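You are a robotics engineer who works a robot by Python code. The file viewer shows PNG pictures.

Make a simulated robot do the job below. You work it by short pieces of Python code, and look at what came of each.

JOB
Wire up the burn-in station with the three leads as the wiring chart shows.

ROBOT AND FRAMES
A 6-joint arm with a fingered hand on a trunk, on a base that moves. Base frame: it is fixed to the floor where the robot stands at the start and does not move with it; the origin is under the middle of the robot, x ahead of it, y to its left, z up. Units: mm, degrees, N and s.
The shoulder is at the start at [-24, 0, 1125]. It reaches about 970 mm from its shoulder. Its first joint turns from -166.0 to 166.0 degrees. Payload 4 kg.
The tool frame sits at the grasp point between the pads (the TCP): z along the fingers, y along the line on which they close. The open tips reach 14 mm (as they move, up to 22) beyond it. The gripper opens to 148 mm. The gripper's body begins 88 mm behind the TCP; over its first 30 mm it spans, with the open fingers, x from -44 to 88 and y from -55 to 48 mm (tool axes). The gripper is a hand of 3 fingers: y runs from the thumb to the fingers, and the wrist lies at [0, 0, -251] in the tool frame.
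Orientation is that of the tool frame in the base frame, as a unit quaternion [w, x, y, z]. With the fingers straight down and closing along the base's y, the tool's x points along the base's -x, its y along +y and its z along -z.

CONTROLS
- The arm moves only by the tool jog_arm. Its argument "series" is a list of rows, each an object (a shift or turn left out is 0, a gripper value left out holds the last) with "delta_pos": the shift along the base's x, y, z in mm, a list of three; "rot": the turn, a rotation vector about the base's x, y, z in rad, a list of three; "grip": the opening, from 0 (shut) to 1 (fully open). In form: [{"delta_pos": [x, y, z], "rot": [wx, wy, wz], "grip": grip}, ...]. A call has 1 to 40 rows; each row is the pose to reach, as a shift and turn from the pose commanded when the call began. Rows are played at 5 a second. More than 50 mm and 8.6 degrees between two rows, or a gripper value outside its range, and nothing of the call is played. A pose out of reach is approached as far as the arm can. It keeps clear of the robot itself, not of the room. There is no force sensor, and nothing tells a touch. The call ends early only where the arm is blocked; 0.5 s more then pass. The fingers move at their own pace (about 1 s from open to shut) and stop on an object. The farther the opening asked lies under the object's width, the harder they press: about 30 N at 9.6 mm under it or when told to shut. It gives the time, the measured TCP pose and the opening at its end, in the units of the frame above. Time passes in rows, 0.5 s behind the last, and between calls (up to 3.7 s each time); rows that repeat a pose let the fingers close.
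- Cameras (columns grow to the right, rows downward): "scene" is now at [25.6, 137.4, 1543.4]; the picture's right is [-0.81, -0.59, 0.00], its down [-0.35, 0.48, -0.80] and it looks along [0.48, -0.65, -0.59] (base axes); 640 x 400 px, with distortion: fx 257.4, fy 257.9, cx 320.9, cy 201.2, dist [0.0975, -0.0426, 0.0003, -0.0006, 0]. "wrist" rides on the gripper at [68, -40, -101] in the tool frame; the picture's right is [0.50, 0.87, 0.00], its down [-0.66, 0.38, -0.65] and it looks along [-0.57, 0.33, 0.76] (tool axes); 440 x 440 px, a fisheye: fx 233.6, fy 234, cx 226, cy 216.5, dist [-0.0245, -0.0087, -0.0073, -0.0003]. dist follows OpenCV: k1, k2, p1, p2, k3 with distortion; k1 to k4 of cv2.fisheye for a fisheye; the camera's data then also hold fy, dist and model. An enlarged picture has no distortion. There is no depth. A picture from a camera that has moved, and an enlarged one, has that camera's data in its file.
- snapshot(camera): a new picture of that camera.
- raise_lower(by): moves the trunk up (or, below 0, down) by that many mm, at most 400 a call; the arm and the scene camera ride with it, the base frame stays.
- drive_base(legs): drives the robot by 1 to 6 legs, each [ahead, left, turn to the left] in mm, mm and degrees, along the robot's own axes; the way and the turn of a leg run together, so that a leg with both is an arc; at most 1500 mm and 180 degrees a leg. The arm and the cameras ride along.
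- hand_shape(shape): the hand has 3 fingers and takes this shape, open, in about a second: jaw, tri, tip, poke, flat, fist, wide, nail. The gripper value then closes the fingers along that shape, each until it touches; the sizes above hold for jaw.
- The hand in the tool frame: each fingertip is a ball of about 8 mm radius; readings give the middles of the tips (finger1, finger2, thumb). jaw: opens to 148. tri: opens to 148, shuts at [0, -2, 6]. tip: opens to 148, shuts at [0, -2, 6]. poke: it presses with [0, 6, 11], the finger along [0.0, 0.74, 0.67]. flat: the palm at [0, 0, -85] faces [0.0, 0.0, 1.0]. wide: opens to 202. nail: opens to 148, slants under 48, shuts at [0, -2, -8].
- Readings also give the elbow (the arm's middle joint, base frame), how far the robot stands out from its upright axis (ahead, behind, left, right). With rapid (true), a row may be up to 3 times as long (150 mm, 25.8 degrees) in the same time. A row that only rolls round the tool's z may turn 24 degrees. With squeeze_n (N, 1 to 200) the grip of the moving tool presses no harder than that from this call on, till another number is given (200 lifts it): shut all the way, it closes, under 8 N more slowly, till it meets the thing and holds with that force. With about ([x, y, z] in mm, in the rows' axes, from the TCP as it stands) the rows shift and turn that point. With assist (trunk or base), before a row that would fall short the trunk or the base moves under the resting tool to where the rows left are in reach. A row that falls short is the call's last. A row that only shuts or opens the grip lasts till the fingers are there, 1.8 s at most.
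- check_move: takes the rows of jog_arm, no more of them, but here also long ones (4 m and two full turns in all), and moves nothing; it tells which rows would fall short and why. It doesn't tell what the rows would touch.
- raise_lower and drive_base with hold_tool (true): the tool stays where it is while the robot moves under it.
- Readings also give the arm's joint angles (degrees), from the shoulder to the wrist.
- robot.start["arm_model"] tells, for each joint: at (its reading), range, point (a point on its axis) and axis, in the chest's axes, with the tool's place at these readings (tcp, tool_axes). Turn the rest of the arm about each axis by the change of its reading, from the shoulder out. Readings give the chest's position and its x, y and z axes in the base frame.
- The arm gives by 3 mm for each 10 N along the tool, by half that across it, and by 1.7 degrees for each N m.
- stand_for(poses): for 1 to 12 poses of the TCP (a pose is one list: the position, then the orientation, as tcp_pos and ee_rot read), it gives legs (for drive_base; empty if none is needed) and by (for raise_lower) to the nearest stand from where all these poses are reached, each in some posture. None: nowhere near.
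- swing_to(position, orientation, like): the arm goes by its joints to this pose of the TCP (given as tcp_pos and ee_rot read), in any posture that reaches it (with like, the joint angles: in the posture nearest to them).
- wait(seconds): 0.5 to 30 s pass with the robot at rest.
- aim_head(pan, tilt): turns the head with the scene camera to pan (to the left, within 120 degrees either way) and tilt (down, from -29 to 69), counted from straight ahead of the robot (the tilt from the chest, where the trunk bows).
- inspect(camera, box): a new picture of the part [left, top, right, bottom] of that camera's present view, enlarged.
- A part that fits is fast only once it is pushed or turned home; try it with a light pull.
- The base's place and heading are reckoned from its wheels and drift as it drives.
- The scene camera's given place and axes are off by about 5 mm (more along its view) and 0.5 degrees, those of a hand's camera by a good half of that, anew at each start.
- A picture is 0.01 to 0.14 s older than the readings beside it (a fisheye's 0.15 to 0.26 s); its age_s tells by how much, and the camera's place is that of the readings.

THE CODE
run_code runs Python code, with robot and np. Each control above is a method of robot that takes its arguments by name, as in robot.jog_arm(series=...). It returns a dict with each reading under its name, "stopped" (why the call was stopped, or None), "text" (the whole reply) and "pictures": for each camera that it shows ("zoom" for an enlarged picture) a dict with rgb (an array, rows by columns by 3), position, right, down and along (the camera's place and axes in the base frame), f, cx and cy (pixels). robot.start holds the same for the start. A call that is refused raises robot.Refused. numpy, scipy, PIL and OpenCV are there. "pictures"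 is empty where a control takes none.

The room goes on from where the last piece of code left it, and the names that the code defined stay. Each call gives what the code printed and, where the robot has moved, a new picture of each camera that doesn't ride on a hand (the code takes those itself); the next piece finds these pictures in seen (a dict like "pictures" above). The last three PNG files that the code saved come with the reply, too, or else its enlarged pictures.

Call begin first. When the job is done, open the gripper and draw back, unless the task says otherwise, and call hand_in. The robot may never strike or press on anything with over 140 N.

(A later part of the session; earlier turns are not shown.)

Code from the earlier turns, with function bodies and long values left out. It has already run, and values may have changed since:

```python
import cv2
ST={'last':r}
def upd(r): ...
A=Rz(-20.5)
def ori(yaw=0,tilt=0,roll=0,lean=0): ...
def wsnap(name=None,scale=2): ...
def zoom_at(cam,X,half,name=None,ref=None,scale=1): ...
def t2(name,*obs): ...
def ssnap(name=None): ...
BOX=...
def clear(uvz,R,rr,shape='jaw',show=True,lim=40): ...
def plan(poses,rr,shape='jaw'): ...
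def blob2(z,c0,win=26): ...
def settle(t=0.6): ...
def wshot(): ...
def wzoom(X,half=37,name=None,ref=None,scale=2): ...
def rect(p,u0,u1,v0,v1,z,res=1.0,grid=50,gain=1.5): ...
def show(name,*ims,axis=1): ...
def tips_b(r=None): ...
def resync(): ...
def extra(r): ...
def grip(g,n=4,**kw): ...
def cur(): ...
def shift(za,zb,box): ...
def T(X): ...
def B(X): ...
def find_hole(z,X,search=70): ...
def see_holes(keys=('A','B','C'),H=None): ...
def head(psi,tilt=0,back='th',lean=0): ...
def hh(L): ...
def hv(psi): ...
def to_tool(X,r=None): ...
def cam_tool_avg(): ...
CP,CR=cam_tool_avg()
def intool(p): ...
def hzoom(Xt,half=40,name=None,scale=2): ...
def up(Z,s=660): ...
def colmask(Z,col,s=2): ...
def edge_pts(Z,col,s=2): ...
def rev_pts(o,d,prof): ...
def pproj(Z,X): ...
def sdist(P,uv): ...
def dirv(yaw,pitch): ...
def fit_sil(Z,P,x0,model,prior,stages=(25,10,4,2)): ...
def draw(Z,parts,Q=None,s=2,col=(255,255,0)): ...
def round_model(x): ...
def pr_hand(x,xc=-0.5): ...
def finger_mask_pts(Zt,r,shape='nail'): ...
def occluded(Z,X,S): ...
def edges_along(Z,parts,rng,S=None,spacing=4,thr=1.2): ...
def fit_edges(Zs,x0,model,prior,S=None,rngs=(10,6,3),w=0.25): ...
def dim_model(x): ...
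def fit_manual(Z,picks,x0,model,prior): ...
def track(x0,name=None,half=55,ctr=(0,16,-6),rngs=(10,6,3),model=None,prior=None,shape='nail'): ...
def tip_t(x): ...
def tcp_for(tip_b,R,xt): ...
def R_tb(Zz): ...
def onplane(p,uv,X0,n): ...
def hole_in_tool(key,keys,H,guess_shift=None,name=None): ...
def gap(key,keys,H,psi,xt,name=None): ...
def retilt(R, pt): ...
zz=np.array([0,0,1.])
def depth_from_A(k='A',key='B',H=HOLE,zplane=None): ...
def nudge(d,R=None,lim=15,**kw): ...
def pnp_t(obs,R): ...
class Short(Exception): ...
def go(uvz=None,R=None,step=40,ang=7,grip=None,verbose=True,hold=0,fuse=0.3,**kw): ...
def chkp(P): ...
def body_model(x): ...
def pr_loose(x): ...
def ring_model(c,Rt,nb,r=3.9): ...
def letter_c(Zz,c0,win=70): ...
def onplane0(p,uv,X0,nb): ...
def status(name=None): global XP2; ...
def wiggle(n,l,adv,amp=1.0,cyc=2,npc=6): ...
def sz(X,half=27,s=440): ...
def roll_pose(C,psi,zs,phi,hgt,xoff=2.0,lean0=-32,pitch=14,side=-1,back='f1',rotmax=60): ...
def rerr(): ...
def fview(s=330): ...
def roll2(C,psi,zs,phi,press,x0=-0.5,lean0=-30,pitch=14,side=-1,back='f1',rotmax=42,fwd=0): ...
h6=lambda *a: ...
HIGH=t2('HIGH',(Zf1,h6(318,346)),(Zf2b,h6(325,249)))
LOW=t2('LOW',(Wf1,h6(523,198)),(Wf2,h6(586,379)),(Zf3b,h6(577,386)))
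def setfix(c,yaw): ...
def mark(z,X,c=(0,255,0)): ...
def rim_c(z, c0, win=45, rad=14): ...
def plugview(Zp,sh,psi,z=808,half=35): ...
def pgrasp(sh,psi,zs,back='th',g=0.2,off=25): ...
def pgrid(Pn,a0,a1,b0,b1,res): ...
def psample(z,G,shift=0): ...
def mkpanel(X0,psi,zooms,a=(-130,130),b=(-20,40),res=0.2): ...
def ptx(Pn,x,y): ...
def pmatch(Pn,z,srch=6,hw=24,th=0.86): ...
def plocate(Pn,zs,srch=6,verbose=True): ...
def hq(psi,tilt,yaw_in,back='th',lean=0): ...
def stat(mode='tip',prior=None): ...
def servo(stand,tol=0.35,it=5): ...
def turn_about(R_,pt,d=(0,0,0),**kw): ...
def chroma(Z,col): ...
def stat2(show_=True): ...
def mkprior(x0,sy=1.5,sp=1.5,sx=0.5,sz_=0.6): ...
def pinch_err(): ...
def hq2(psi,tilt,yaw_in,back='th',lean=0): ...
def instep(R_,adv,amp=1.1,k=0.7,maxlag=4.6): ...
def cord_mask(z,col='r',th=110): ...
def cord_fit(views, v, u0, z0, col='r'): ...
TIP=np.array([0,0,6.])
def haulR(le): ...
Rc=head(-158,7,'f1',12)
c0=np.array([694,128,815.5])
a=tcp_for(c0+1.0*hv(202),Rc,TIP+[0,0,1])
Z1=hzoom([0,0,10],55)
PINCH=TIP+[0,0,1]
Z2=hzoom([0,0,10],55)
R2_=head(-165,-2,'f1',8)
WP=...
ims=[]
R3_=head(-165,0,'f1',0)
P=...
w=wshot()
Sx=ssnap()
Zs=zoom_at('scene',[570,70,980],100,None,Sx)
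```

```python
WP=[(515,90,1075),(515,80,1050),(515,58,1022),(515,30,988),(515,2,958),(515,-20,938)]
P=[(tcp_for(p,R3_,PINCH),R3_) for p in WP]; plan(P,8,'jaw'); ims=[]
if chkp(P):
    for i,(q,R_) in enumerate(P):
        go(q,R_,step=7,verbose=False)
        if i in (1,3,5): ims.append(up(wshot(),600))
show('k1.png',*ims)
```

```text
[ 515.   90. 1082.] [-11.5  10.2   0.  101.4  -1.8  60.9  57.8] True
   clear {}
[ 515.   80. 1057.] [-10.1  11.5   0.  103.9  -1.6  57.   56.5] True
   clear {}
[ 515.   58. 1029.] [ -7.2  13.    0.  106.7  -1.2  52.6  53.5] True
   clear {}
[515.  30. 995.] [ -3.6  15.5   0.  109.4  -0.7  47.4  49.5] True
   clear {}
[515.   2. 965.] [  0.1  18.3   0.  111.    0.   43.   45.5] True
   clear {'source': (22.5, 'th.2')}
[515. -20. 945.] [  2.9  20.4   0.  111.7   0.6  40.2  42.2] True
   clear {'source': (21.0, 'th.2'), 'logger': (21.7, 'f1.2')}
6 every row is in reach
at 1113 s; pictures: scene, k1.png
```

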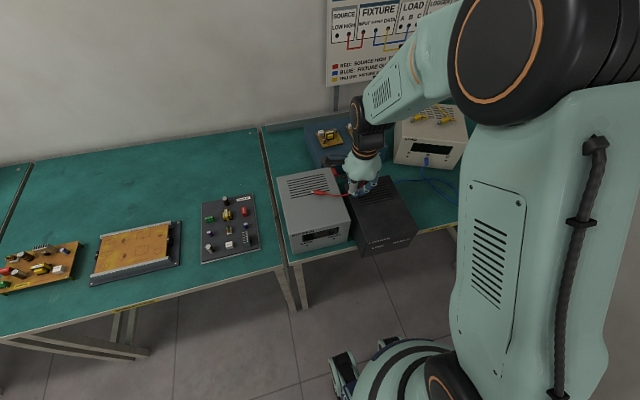

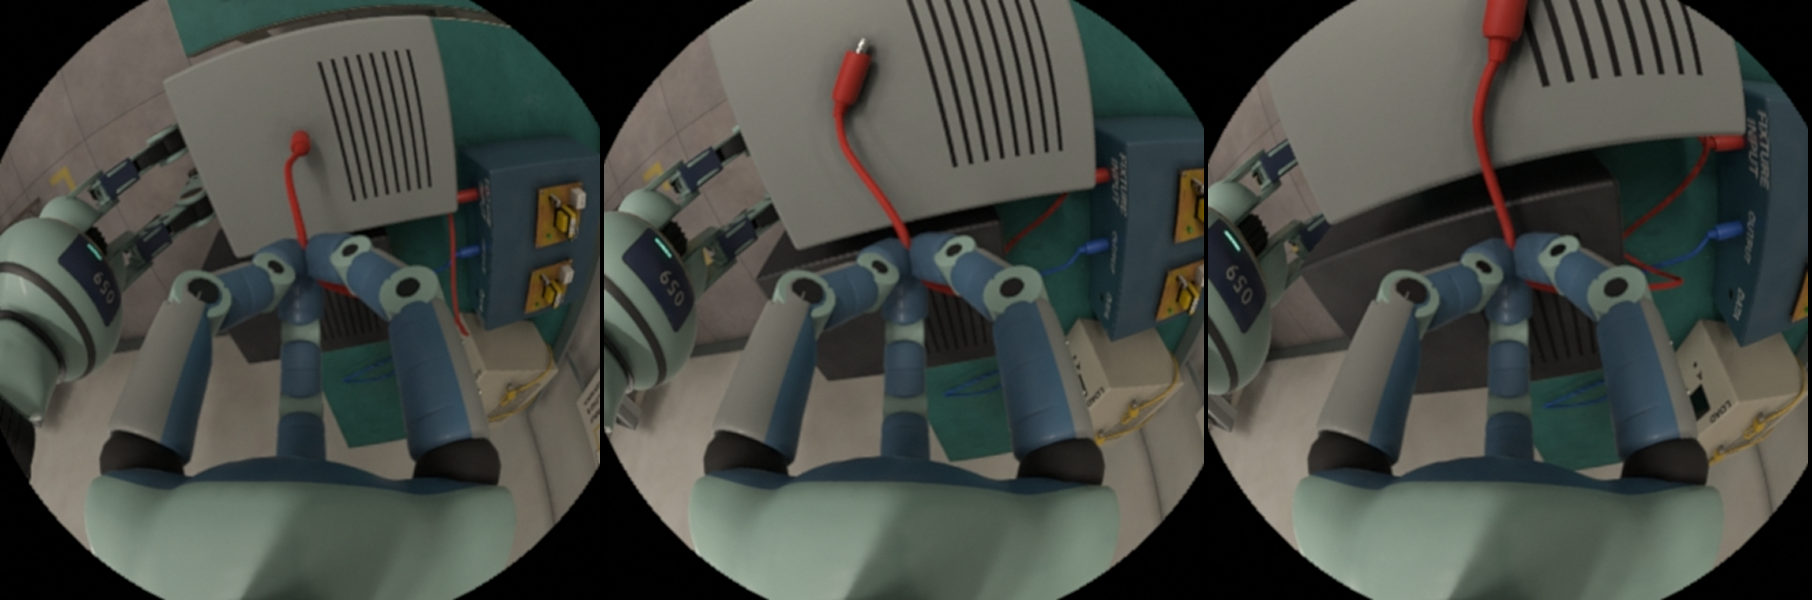

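```python
go(tcp_for((513,-20,926),R3_,PINCH),R3_,step=4,fuse=0); grip(0.06,3); grip(0.2,4); i0=up(wshot(),600)
go(cur()+[0,0,70],None,step=10); go((520,50,1040),head(20),grip=0.7); Wr=wshot()
show('k1.png',i0,up(Wr,600)); show('k2.png',rect(Wr,400,700,-160,220,936.5,0.4,20))
```

```text
t 1114.3 tcp [513.1 -20.7 933.1] err [ 0.1 -0.7  0.1] [0.  0.  0.1] w 0.0 j [3, 21, 113, 1, 38, 42]
w 9.4 [[11.4, 7.1, 5.9], [-11.1, 7.3, 5.8], [-0.9, -11.8, 6.4]] tcp [513.1 -20.5 933. ]
w 30.1 [[20.1, 12.2, 6.0], [-18.8, 10.7, 6.3], [-0.8, -22.9, 5.3]] tcp [513.2 -20.6 933. ]
t 1119.4 tcp [ 512.7  -21.3 1001.7] err [-0.3 -1.3 -1.3] [-0.  -0.2  0.1] w 30.1 j [3, 14, 110, 0, 48, 42]
t 1121.9 tcp [ 521.1   50.3 1040. ] err [1.1 0.3 0. ] [-0.1  0.   0.3] w 102.2 j [-6, 13, 105, -1, 55, -13]
at 1122 s; pictures: scene, k1.png, k2.png
```

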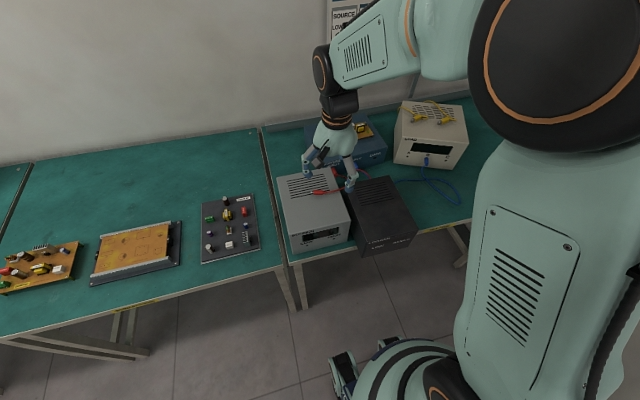

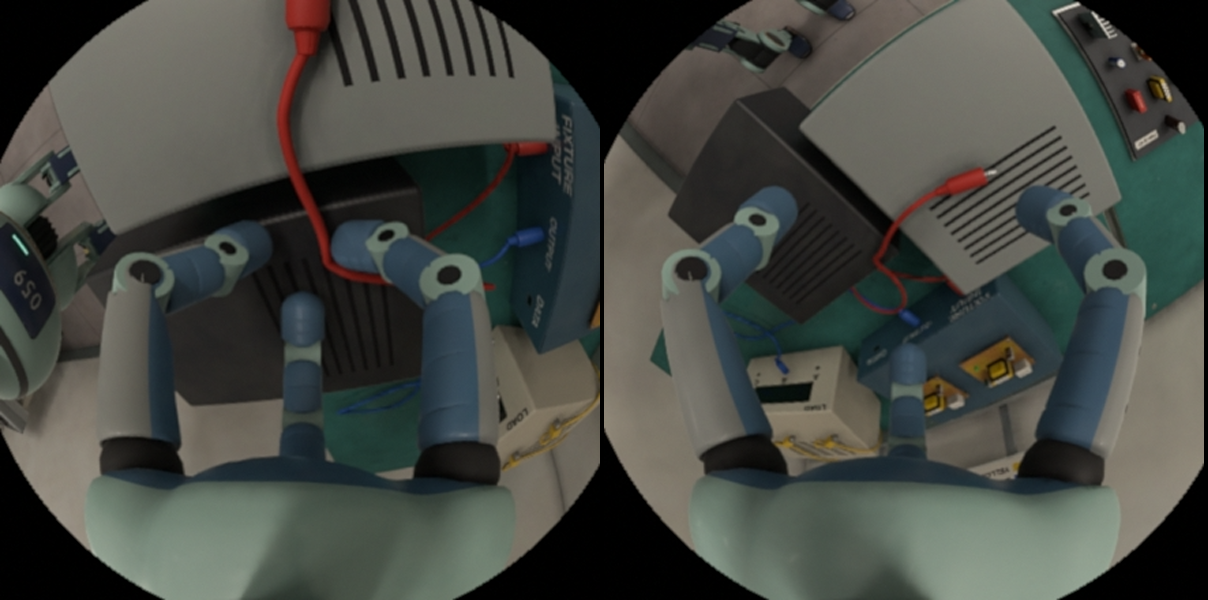

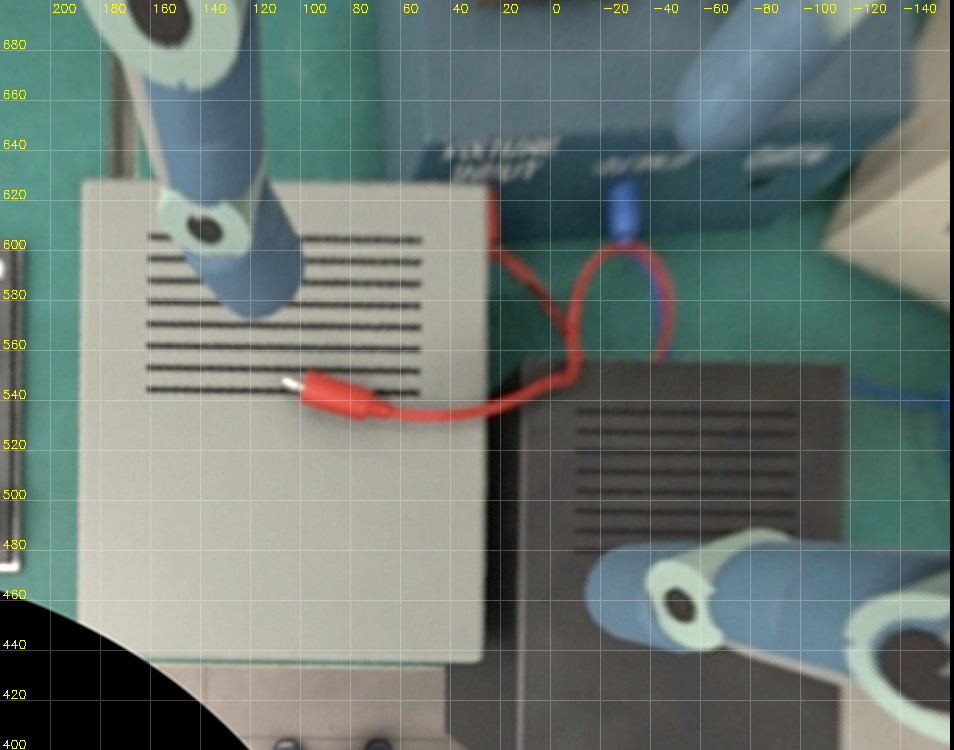

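```python
go((560,60,1050),ori(0,0,-30),grip=1)
r=upd(robot.drive_base(legs=[[-75,0,0]])); resync(); print(r['stopped'],T(np.r_[r['robot x, y, heading'][:2],0]),cur())
P=[((400,100,1010),ori(0,12,-30))]; plan(P,82)
if chkp(P): go(*P[0])
W1=wshot(); VS=[wzoom(x_,37,None,W1) for x_ in (HIGH+[0,-5,25],LOW+[0,5,25],(HIGH+LOW)/2+[0,0,25])]
P=[((365,130,955),ori(-25,15,-30))]; plan(P,60)
if chkp(P): go(*P[0],grip=0.7)
W2=wshot(); VS2=[wzoom(x_,37,None,W2) for x_ in (HIGH,LOW)]
show('k1.png',np.hstack([mark(z,[HIGH,LOW]) for z in VS]),np.hstack([mark(z,[HIGH,LOW]) for z in VS2]),axis=0)
```

```text
t 1124.1 tcp [ 560.    59.5 1050.1] err [-0.  -0.5  0.1] [-0.1  0.2 -0.2] w 148.0 j [-7, 18, 96, -1, 60, -52]
None [ 3.4 -5.4  0. ] [ 486.7   58.6 1050.3]
[ 400.  100. 1010.] [-16.1   5.1   0.  124.2 -10.3  32.2 -35.5] True
   clear {}
2 every row is in reach
t 1126.8 tcp [ 396.7   99.7 1011. ] err [-3.3 -0.3  1. ] [ 0.1 -0.1  0. ] w 148.0 j [-16, 5, 125, -10, 32, -36]
[365. 130. 955.] [-26.8  10.4   0.  130.4 -35.   27.1  22.5] True
   clear {'source': (29.2, 'f2.2')}
2 every row is in reach
t 1128.9 tcp [365.6 131.1 955.1] err [0.6 1.1 0.1] [ 0.1 -0.1 -0.1] w 99.7 j [-27, 10, 130, -36, 27, 23]
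at 1129 s; pictures: scene, k1.png
```

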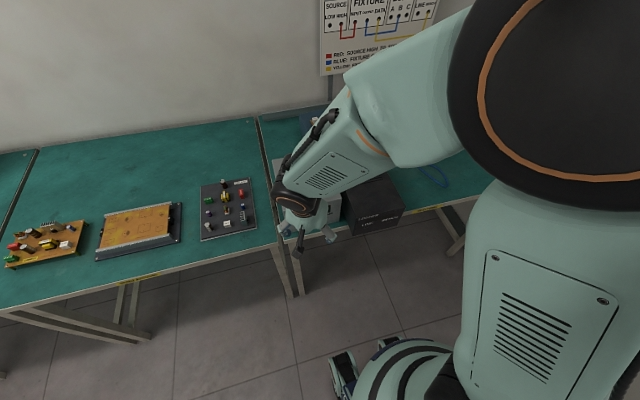

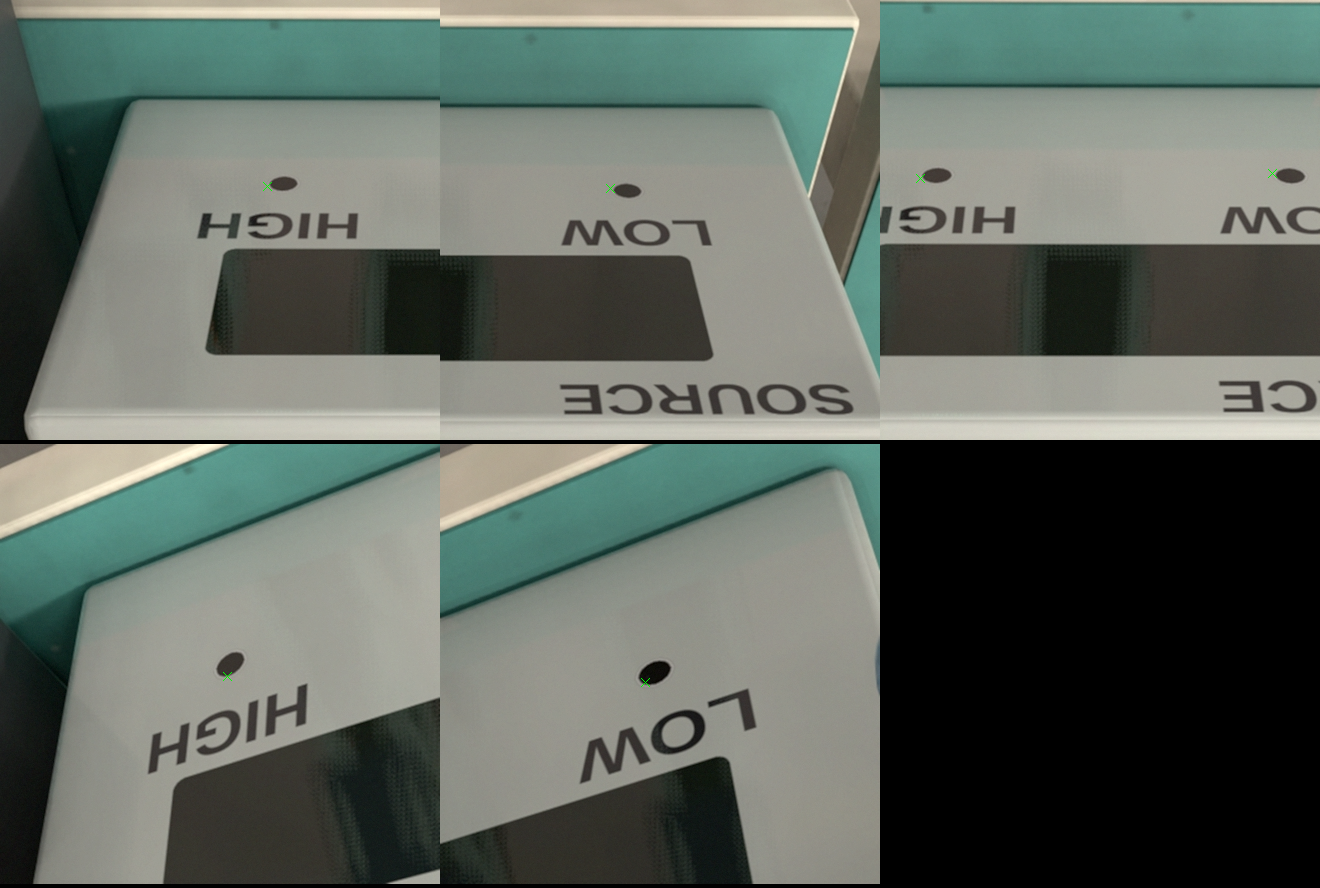

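```python
uH=blob2(VS[0],(283,184))[0]; uL=blob2(VS[1],(187,190))[0]; uH2=blob2(VS2[0],(230,220))[0]; uL2=blob2(VS2[1],(214,228))[0]
t2('H',(VS[0],uH),(VS2[0],uH2)); t2('L',(VS[1],uL),(VS2[1],uL2))
HIGH=onplane(VS[0],uH,np.array([0,0,846.]),zz); LOW=onplane(VS[1],uL,np.array([0,0,846.]),zz); d_=LOW-HIGH; print(HIGH,LOW,np.linalg.norm(d_),np.degrees(np.arctan2(d_[1],d_[0]))-90)
PSI_S=float(np.degrees(np.arctan2(d_[1],d_[0]))-90)
PS=mkpanel(HIGH,PSI_S,VS,a=(-30,110),b=(-12,26)); im=PS['tex'].copy()
for x,y in PS['pts']: cv2.circle(im,(int(x),int(y)),3,(255,0,0),-1)
plocate(PS,VS2)
go((420,110,1040),ori(-10,5,-30)); upd(robot.hand_shape(shape='nail')); resync()
sh=np.array([545,101,936.5]); psi=74
P=[((500,90,1030),head(20)),(np.r_[(sh-25*hv(psi))[:2],1000],head(psi))]; plan(P,23,'nail')
go(*P[0],grip=0.2); go(*P[1]); w=wshot(); Zp=wzoom(sh-20*hv(psi),42,None,w)
show('k1.png',im); show('k2.png',up(Zp,700),plugview(Zp,sh-8*hv(psi),psi,936.5))
```

```text
H [433.2  68.  847.7] [1.2, 1.2]
L [434.4 147.6 847.4] [1.2, 1.2]
[435.3  68.4 846. ] [436.3 148.7 846. ] 80.31207740714864 -0.6705418485424275
   panel: n=13 span -16..94 rms 0.08 shift [-1.6 -1.9 -0.7]
t 1130.5 tcp [ 419.4  111.9 1039.3] err [-0.6  1.9 -0.7] [-0.1  0.1  0. ] w 102.1 j [-16, 9, 112, -6, 48, -30]
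[ 500.   90. 1030.] [-10.3  21.5   0.   92.9  -1.6  58.   -8.4] True
   clear {}
[ 538.1   77.  1000. ] [ -8.1  28.5   0.   86.1  -1.3  57.8 -64.8] True
   clear {}
t 1132.9 tcp [ 499.5   87.8 1030. ] err [-0.5 -2.2  0. ] [-0.3  0.2 -0.2] w 65.6 j [-10, 22, 93, -2, 58, -8]
t 1135.1 tcp [ 538.9   77.  1000.9] err [0.8 0.  0.9] [-0.   0.1  0.2] w 29.6 j [-8, 29, 86, -1, 58, -65]
at 1136 s; pictures: scene, k1.png, k2.png
```

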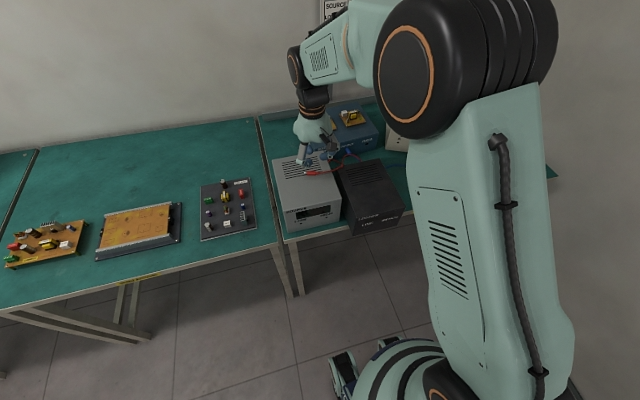

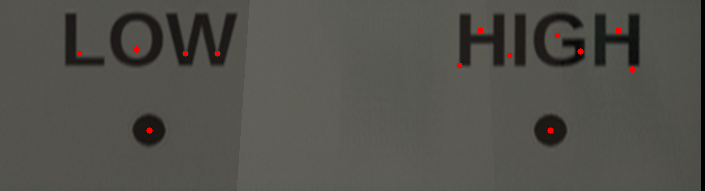

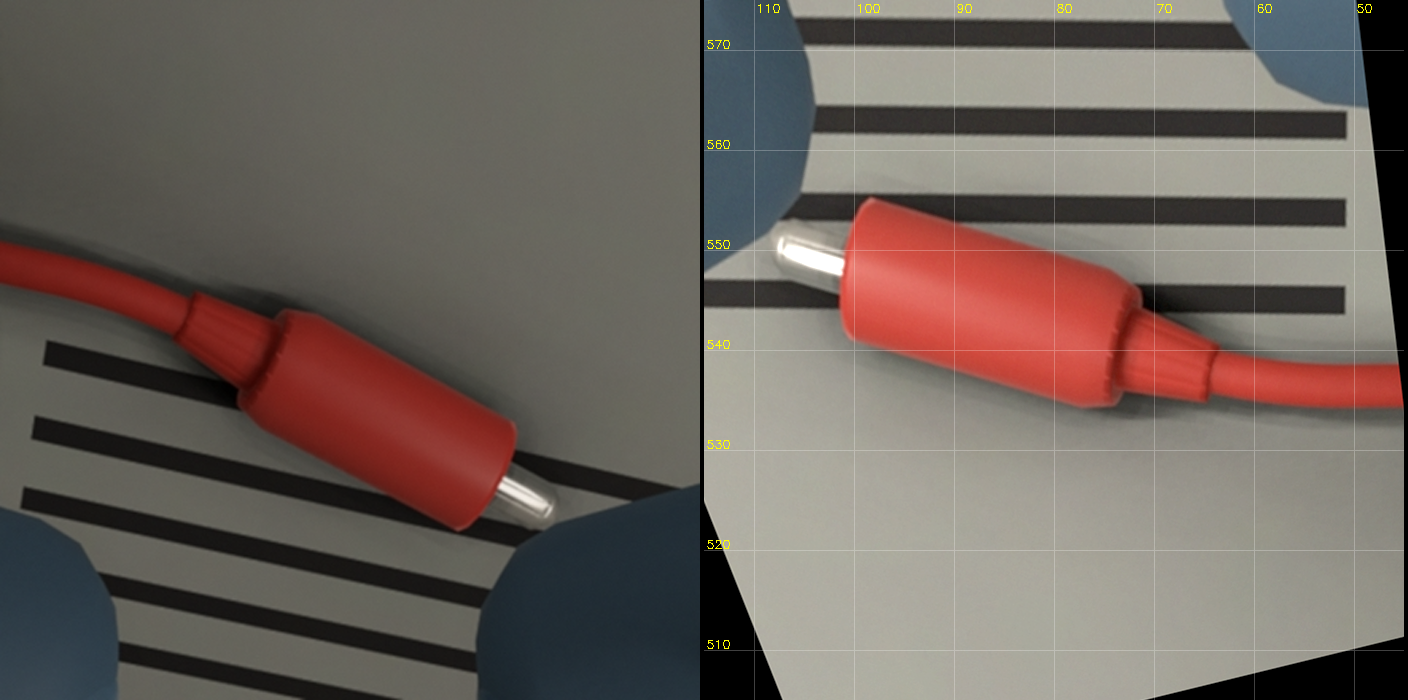

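```python
Zt=intool(Zp); x0=np.r_[to_tool(B([548,99.3,936.5])) if False else R_tb(Zp)@(np.array([548,99.3,936.5])-T(Zp['position']))+CP,90,0]
xa,Es,dd,sd=fit_edges([Zt],x0,round_model,lambda x:[x[4]/0.5],None,rngs=(10,6,3)); shb=R_tb(Zp).T@(xa[:3]-CP)+T(Zp['position']); print(xa,shb,sd)
ZS=930.0; sh=np.array([548,99.3,936.5]); psi=73.7
c=sh-13*hv(psi)+4.5*hv(psi+90); Rx_=head(psi-30)
go(np.r_[c[:2],ZS+25],Rx_,step=12,hold=1); go(np.r_[c[:2],ZS+8],Rx_,step=5,hold=1,fuse=0); Z0=hzoom([0,0,-6],60)
go(np.r_[c[:2],ZS-0.5],Rx_,step=3,hold=2,fuse=0); Z1=hzoom([0,0,-6],60)
show('k1.png',up(Z0,600),up(Z1,600))
```

```text
[-1.7 22.6 64.3 90.7 -0.1] [548.   99.1 936.7] [0.2 0.2 0.5 0.3 0.5]
t 1137.3 tcp [539.6  87.5 954. ] err [-0.5 -0.6 -1. ] [-0.4 -0.3  0.2] w 29.6 j [-9, 32, 88, -2, 52, -33]
t 1138.8 tcp [540.3  87.5 937.6] err [ 0.3 -0.5 -0.4] [-0.1  0.1 -0.1] w 29.6 j [-9, 34, 88, -2, 51, -33]
t 1139.8 tcp [539.6  86.6 929.1] err [-0.5 -1.5 -0.4] [-0.1  0.1 -0.1] w 29.6 j [-9, 34, 88, -2, 50, -33]
at 1140 s; pictures: scene, k1.png
```

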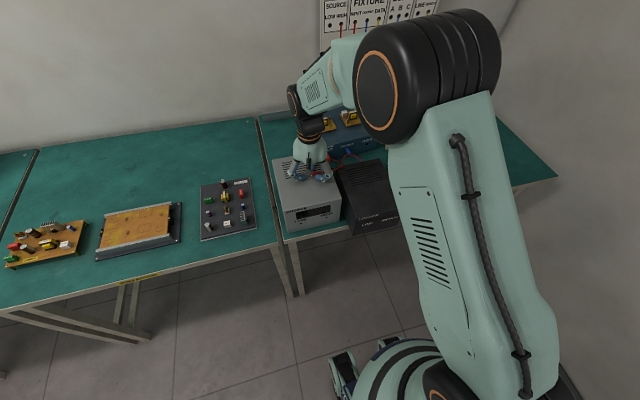

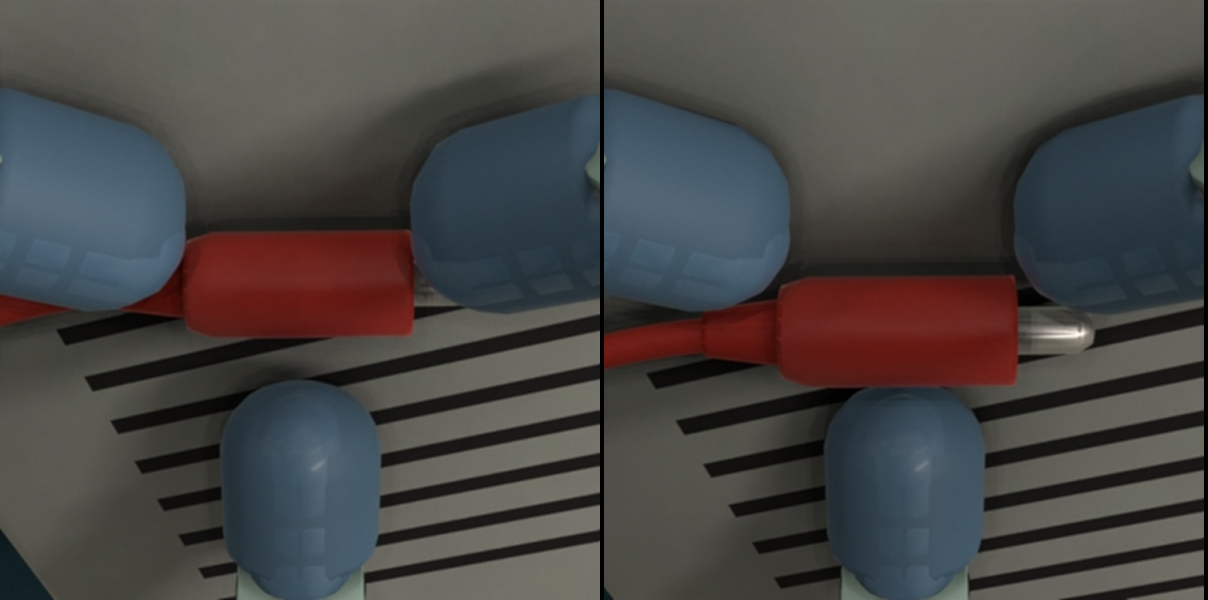

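```python
grip(0.1,3,squeeze_n=6); grip(0,4,squeeze_n=6); nudge([0,0,1.5],verbose=False); Z0=hzoom([0,0,-6],60)
tail=sh-36.3*hv(psi); pt=(A.T@ST['cR']).T@(np.r_[tail[:2],cur()[2]+8]-cur())
for k in range(1,7):
    R_=head(psi-30-16*k); tl=np.r_[tail[:2],cur()[2]+8]+np.array([-2.5,5,0])*k
    go(tcp_for(tl,R_,pt),R_,step=5,ang=5,fuse=0,verbose=False)
Z1=hzoom([0,0,-6],75); nudge([0,0,-1.5],verbose=False); grip(0.09,3); grip(0.2,3); Z2=hzoom([0,0,-6],75)
show('k1.png',up(Z0,600),up(Z1,600),up(Z2,600))
```

```text
w 19.3 [[14.6, 7.7, -9.5], [-14.7, 8.6, -9.6], [-0.2, -15.5, -9.6]] tcp [539.6  86.6 928.8]
w 18.2 [[13.9, 5.4, -9.4], [-14.7, 8.6, -9.6], [0.3, -15.6, -10.7]] tcp [539.6  86.6 928.8]
w 14.2 [[13.0, 5.5, -8.1], [-14.5, 8.0, -8.1], [-0.1, -15.0, -6.8]] tcp [545.2  89.7 931. ]
w 29.3 [[17.9, 11.1, -8.8], [-19.3, 11.7, -7.6], [0.3, -20.8, -9.2]] tcp [545.4  89.6 930.3]
at 1154 s; pictures: scene, k1.png
```

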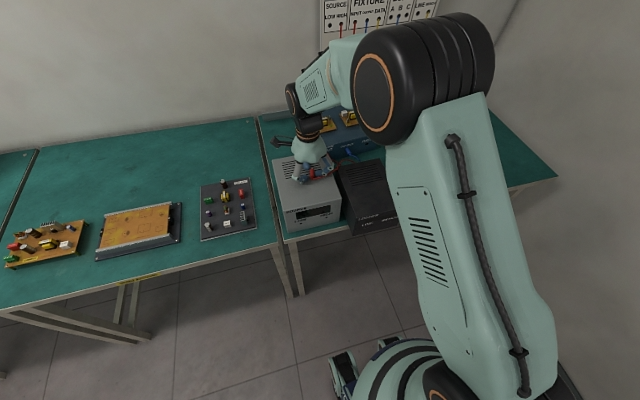

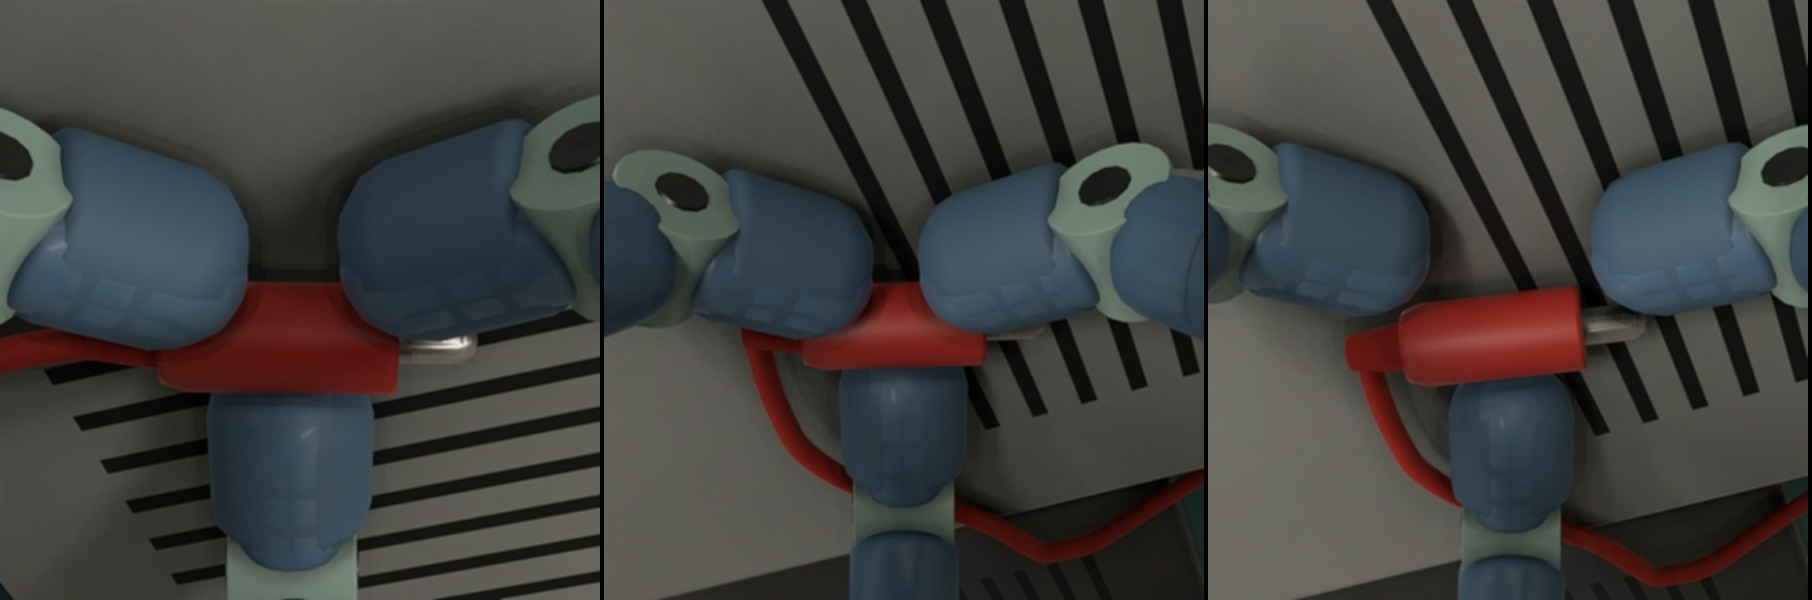

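```python
def locate_plug(sh,psi,Zp=None,col=None,rngs=(24,12,6,3)):
    if Zp is None: w=wshot(); Zp=wzoom(sh-16*hv(psi),42,None,w)
    Rt=R_tb(Zp); cam=T(Zp['position']); dT=Rt@hv(psi); x0=np.r_[Rt@(sh-cam)+CP,np.degrees(np.arctan2(dT[1],dT[0])),0]
    Zt=intool(Zp); Sf=finger_mask_pts(Zt,ST['last'],'nail')
    x,Es,dd,sd=fit_edges([chroma(Zt,col) if col else Zt],x0,body_model if col else round_model,lambda x:[x[4]/0.3,(x[2]-x0[2])/1.5],Sf,rngs=rngs)
    s=Rt.T@(x[:3]-CP)+cam; d=Rt.T@dirv(*x[3:]); ps=float(np.degrees(np.arctan2(d[1],d[0]))); print('plug',s,ps,'med',np.median(np.abs(dd)).round(2),x)
    return s,ps,x,draw(Zt,round_model(x),Es[0][:,:2])
go(cur()+[0,0,30],None,step=6,fuse=0); psi=-18; sh=np.r_[tail[:2]+[-15,30]+36.3*hv(psi)[:2],936.6]
go(np.r_[(sh-27*hv(psi))[:2],985],head(psi),step=10)
sh,psi,x_,im=locate_plug(sh,psi,col='r'); show('k1.png',im)
```

```text
t 1154.8 tcp [546.1  89.2 961.4] err [ 0.  -0.6  1.9] [-0.1  0.1  0. ] w 29.0 j [-9, 33, 86, -2, 54, 63]
t 1156.2 tcp [530.6  90.6 987.7] err [-1.1 -0.9  2.7] [ 0.1 -0.4 -0.2] w 29.0 j [-10, 29, 88, -2, 55, 29]
plug [553.7  81.6 937.9] -14.153146067964506 med 0.15 [-0.7 24.2 48.3 85.8  0. ]
at 1157 s; pictures: scene, k1.png
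```

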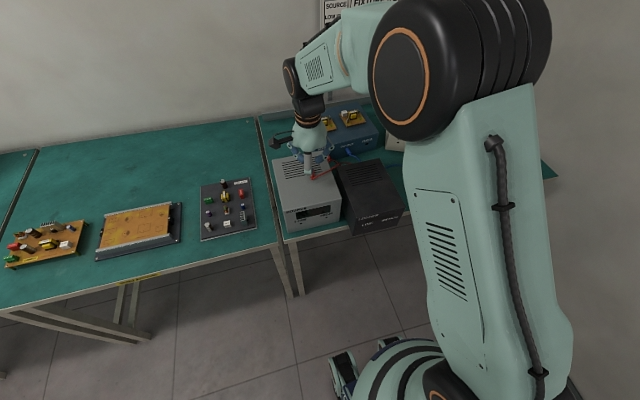

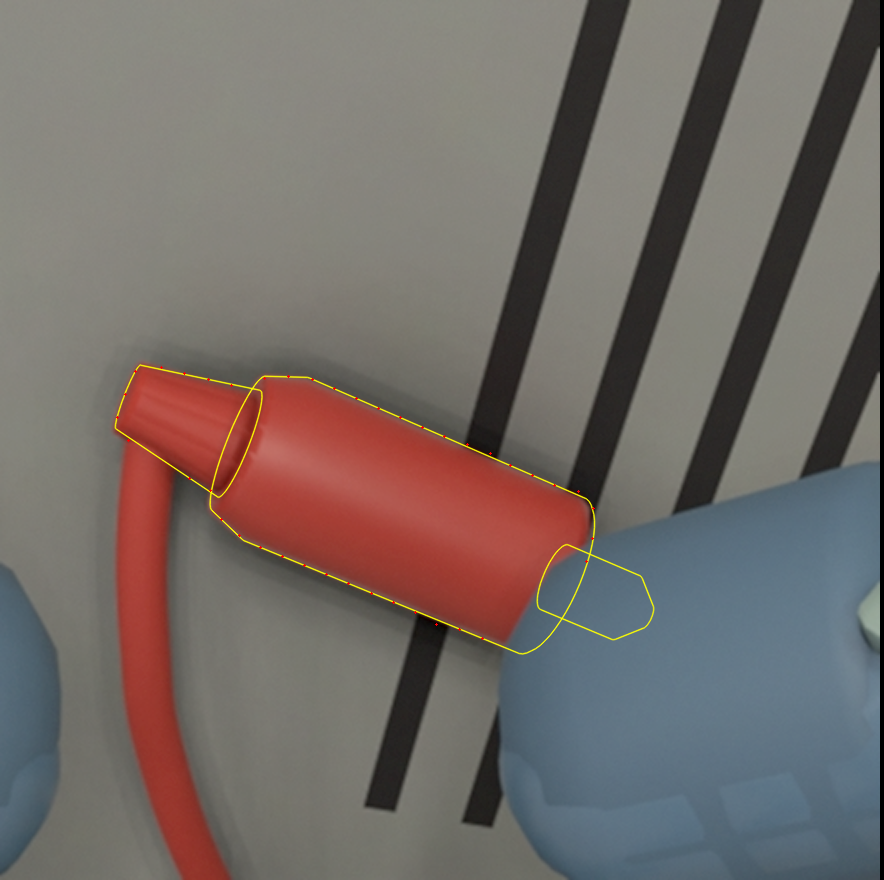

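```python
sh=np.array([554.3,80.9,936.7]); J=dict(back='th',col='r',fl=(0,1),ctr=(0,25,-6)); PINP=np.array([0,5.5,-8.6]); cz=[0,10,-6]
pgrasp(sh,psi,ZS+2.0,'th',off=26.5); settle(); Z0=hzoom(cz,55)
xa,Es,dd,sd=fit_edges([intool(Z0)],[0,26.5,-7.5,90,0],round_model,lambda x:[x[4]/0.3,(x[2]+7.5)/5],None,rngs=(20,10,4,3)); print(xa.round(2),np.median(np.abs(dd)),ST['last']['fingertips'])
ia=draw(intool(Z0),round_model(xa),Es[0][:,:2])
r=grip(0.11,4,squeeze_n=8); settle(); Z1=hzoom(cz,55); print(np.linalg.norm(np.array(r['fingertips'])[:,:2],axis=1))
show('k1.png',ia,up(Z1,880))
```

```text
t 1157.6 tcp [529.5  85.9 957.6] err [ 0.9 -1.4  0.6] [0.2 0.2 0.1] w 29.0 j [-9, 31, 90, -1, 52, 24]
t 1159.2 tcp [529.1  86.6 938.9] err [ 0.5 -0.8 -1.1] [0.2 0.2 0.1] w 29.0 j [-9, 32, 90, -1, 50, 24]
xy err [ 0.6 -0.8]
t 1161.0 tcp [529.5  86.9 928.9] err [ 0.9 -0.5 -0.1] [0.2 0.2 0.1] w 29.2 j [-9, 33, 91, -1, 48, 24]
[ 0.2 25.5 -8.  90.1 -0. ] 0.24234585232198924 [[19.9, 11.8, -7.8], [-19.3, 11.7, -7.6], [-0.3, -22.8, -8.3]]
w 17.8 [[11.5, 7.3, -9.9], [-12.2, 7.1, -11.2], [-0.4, -15.4, -10.0]] tcp [529.1  87.7 928.4]
[13.6 14.1 15.4]
at 1164 s; pictures: scene, k1.png
```

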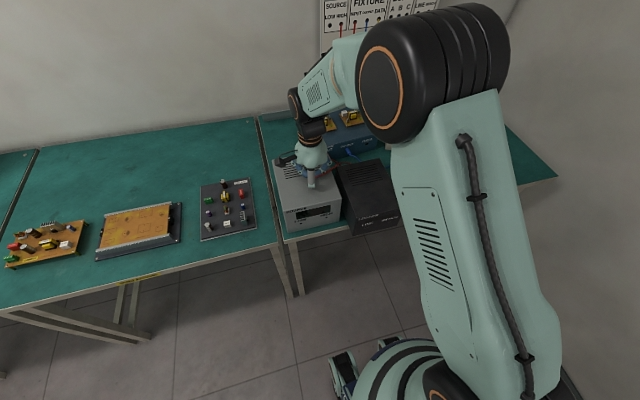

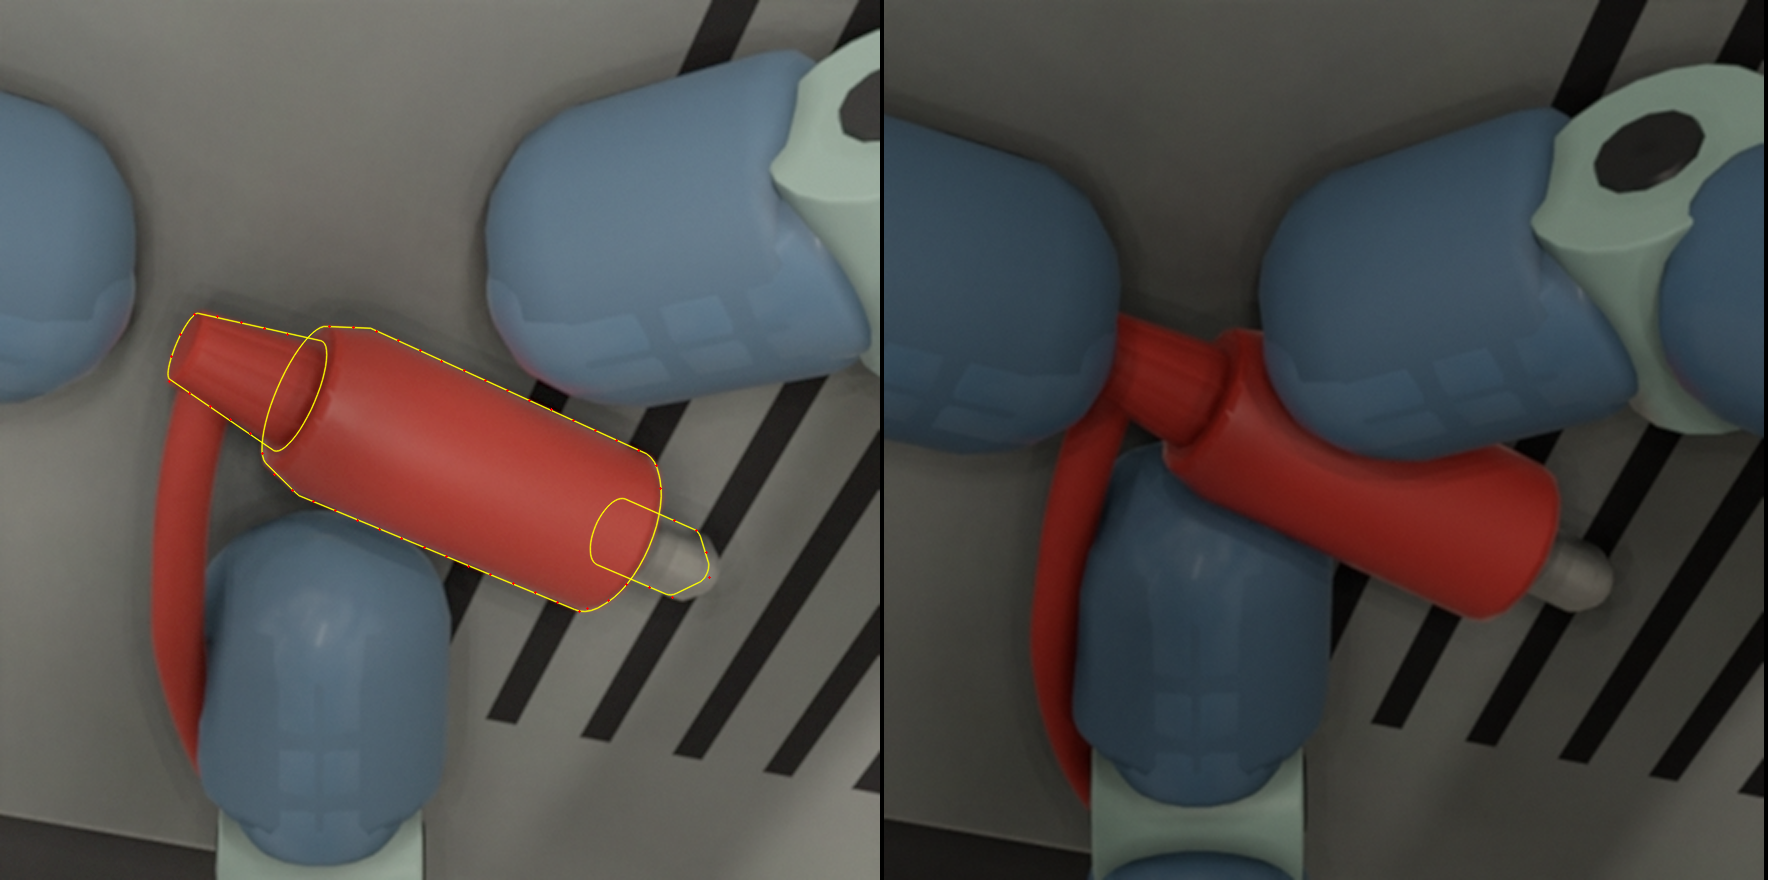

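```python
r=grip(0.055,4,squeeze_n=8); r=grip(0,3,squeeze_n=8); settle(); Z1=hzoom(cz,55); Sf=finger_mask_pts(intool(Z1),ST['last'],'nail')
xb,Es,dd,sd=fit_edges([chroma(intool(Z1),'r')],xa+[0,2,0,0,0],body_model,lambda x:[x[4]/0.3,(x[2]-xa[2])/0.7],Sf,rngs=(24,12,6,3)); print(xb.round(2),np.median(np.abs(dd)))
ib=draw(intool(Z1),round_model(xb),Es[0][:,:2])
nudge([0,0,14],step=4); grip(0,3,squeeze_n=10)
XP1,Zw,im=track(xb,prior=mkprior(xb,sz_=1.0),ctr=cz)
show('k1.png',ib,im)
```

```text
w 14.8 [[12.4, 6.7, -9.5], [-11.2, 5.7, -9.6], [0.1, -14.4, -9.7]] tcp [528.5  87.8 928.9]
w 14.7 [[12.4, 6.7, -9.5], [-11.2, 5.7, -9.6], [0.1, -14.4, -9.7]] tcp [528.5  87.8 928.9]
[ 0.5 26.5 -8.9 92.   0. ] 0.26506026285647977
t 1167.1 tcp [528.2  87.4 942.8] err [-0.4  0.  -0.2] [0.2 0.2 0.1] w 13.8 j [-9, 32, 90, -1, 50, 24]
w 12.6 [[12.4, 6.7, -9.5], [-11.9, 6.6, -9.2], [0.1, -13.3, -8.5]] tcp [528.   87.4 942.6]
plug in hand [0.85, 26.91, -7.36, 90.47, 0.6] med 0.59 n 97 tips [[12.4, 6.7, -9.5], [-11.9, 6.6, -9.2], [0.1, -13.3, -8.5]]
at 1169 s; pictures: scene, k1.png
```

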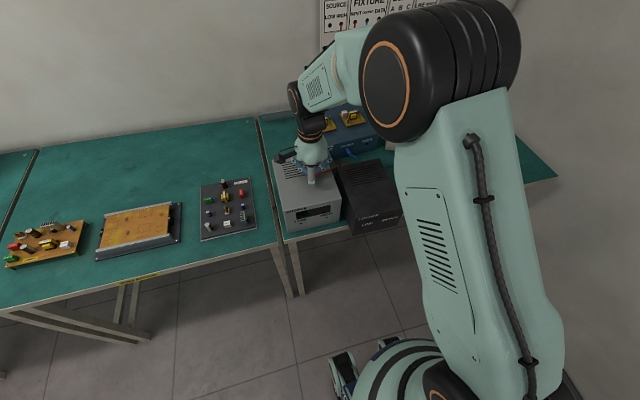

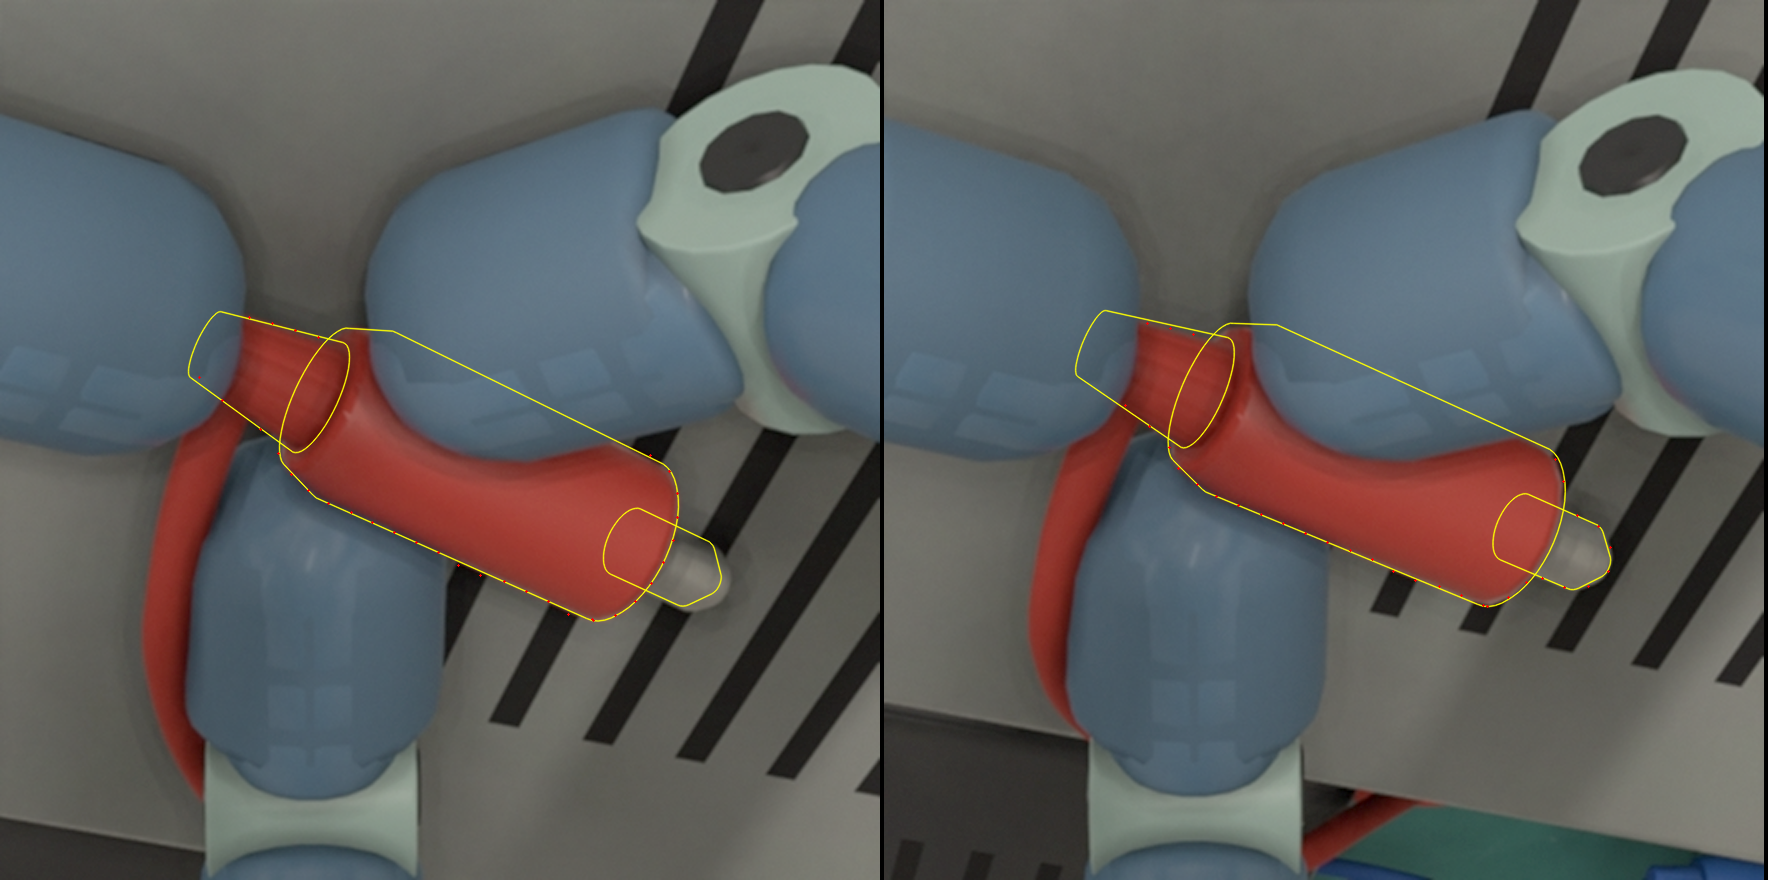

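```python
J.update(Pn=PS,hole=HIGH,aux=[LOW+[0,0,10]],x=XP1,x0=XP1.copy()); XT=tip_t(XP1); n,l=PS['n'],PS['l']
BOX['source'].update(c=(np.array(HIGH)+100*n+40*l)[:2].tolist(),yaw=PSI_S); BOX['logger']['c']=[471.5,-72]
for tilt,d in ((3,-10),(3,0),(6,0),(6,3),(10,4),(14,6),(18,8.5),(21,8.5)):
    R_=hq2(PSI_S,tilt,90,'th',0); a=HIGH+(d-29.9)*n-(A.T@R_)@PINP; print(tilt,d,end=' '); clear(a,R_,13,'nail',lim=25)
R_=hq2(PSI_S,5,90,'th',0); a=tcp_for(HIGH-12*n,R_,XT)
P=[((500,55,955),head(-10)),((400,45,955),head(-3)),((330,50,950),head(0)),((325,55,880),head(0,3)),(a+[-35,0,8],R_),(a,R_)]; plan(P,13,'nail')
if chkp(P):
    for q,Rq in P[:5]: go(q,Rq,step=12,ang=4)
XP1,Zw,im=track(XP1,prior=mkprior(J['x0']),ctr=cz); w=wshot()
show('k1.png',cv2.resize(im,(700,700)),up(w,700))
```

```text
3 -10 {'source': (3.4, 'palm'), 'logger': (10.6, 'f2.0')}
3 0 {'source': (-3.5, 'palm'), 'logger': (10.6, 'f2.0')}
6 0 {'source': (0.1, 'palm'), 'logger': (10.6, 'f2.0')}
6 3 {'source': (-1.6, 'palm'), 'logger': (10.6, 'f2.0')}
10 4 {'source': (2.3, 'f2.0'), 'logger': (10.6, 'f2.0')}
14 6 {'source': (2.8, 'f2.0'), 'logger': (10.6, 'f2.0')}
18 8.5 {'source': (2.9, 'f1.0'), 'logger': (10.6, 'f2.0')}
21 8.5 {'source': (4.2, 'f2.1'), 'logger': (10.6, 'f2.0')}
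[500.  55. 955.] [-6.2 26.7  0.  98.  -1.1 47.6 17.4] True
   clear {'source': (11.3, 'f2.2')}
[400.  45. 955.] [ -6.4  15.    0.  119.1  -1.4  38.2  11. ] True
   clear {'source': (23.7, 'f1.2')}
[330.  50. 950.] [ -8.7   8.1   0.  132.1  -2.2  32.2  10.9] True
   clear {'source': (32.9, 'f1.1')}
[325.  55. 880.] [ -9.8  17.4   0.  136.7  -6.9  15.5  16.7] True
   clear {'logger': (18.9, 'f2.0')}
[353.7  68.1 843.7] [-11.2  25.1   0.  132.5 -14.3  10.3  26.2] True
   clear {'logger': (6.3, 'f2.0')}
[388.7  68.1 835.7] [-10.1  28.6   0.  126.  -10.2  13.1  21. ] True
   clear {'source': (8.0, 'palm'), 'logger': (9.2, 'f2.0'), 'table': (38.9, 'f1.2')}
7 every row is in reach
t 1169.8 tcp [500.1  53.6 952.8] err [ 0.1 -1.4 -2.2] [ 0.   0.  -0.2] w 12.6 j [-6, 27, 98, -1, 48, 18]
t 1172.1 tcp [399.9  44.7 955. ] err [-0.1 -0.3  0. ] [-0.2  0.1 -0.2] w 12.6 j [-6, 15, 119, -2, 38, 11]
t 1173.7 tcp [328.8  50.5 950.1] err [-1.2  0.5  0.1] [-0.2 -0.1 -0. ] w 12.6 j [-9, 8, 132, -2, 32, 11]
t 1175.4 tcp [325.4  55.1 879.3] err [ 0.4  0.1 -0.7] [0.  0.  0.1] w 12.6 j [-10, 18, 136, -7, 16, 16]
t 1176.6 tcp [353.3  68.8 844. ] err [-0.3  0.6  0.3] [-0.1  0.   0.3] w 12.6 j [-11, 25, 132, -15, 10, 27]
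plug in hand [0.96, 26.67, -7.01, 89.59, 0.69] med 0.48 n 87 tips [[11.0, 7.7, -8.9], [-11.9, 6.6, -9.2], [0.1, -13.3, -8.5]]
at 1178 s; pictures: scene, k1.png
```

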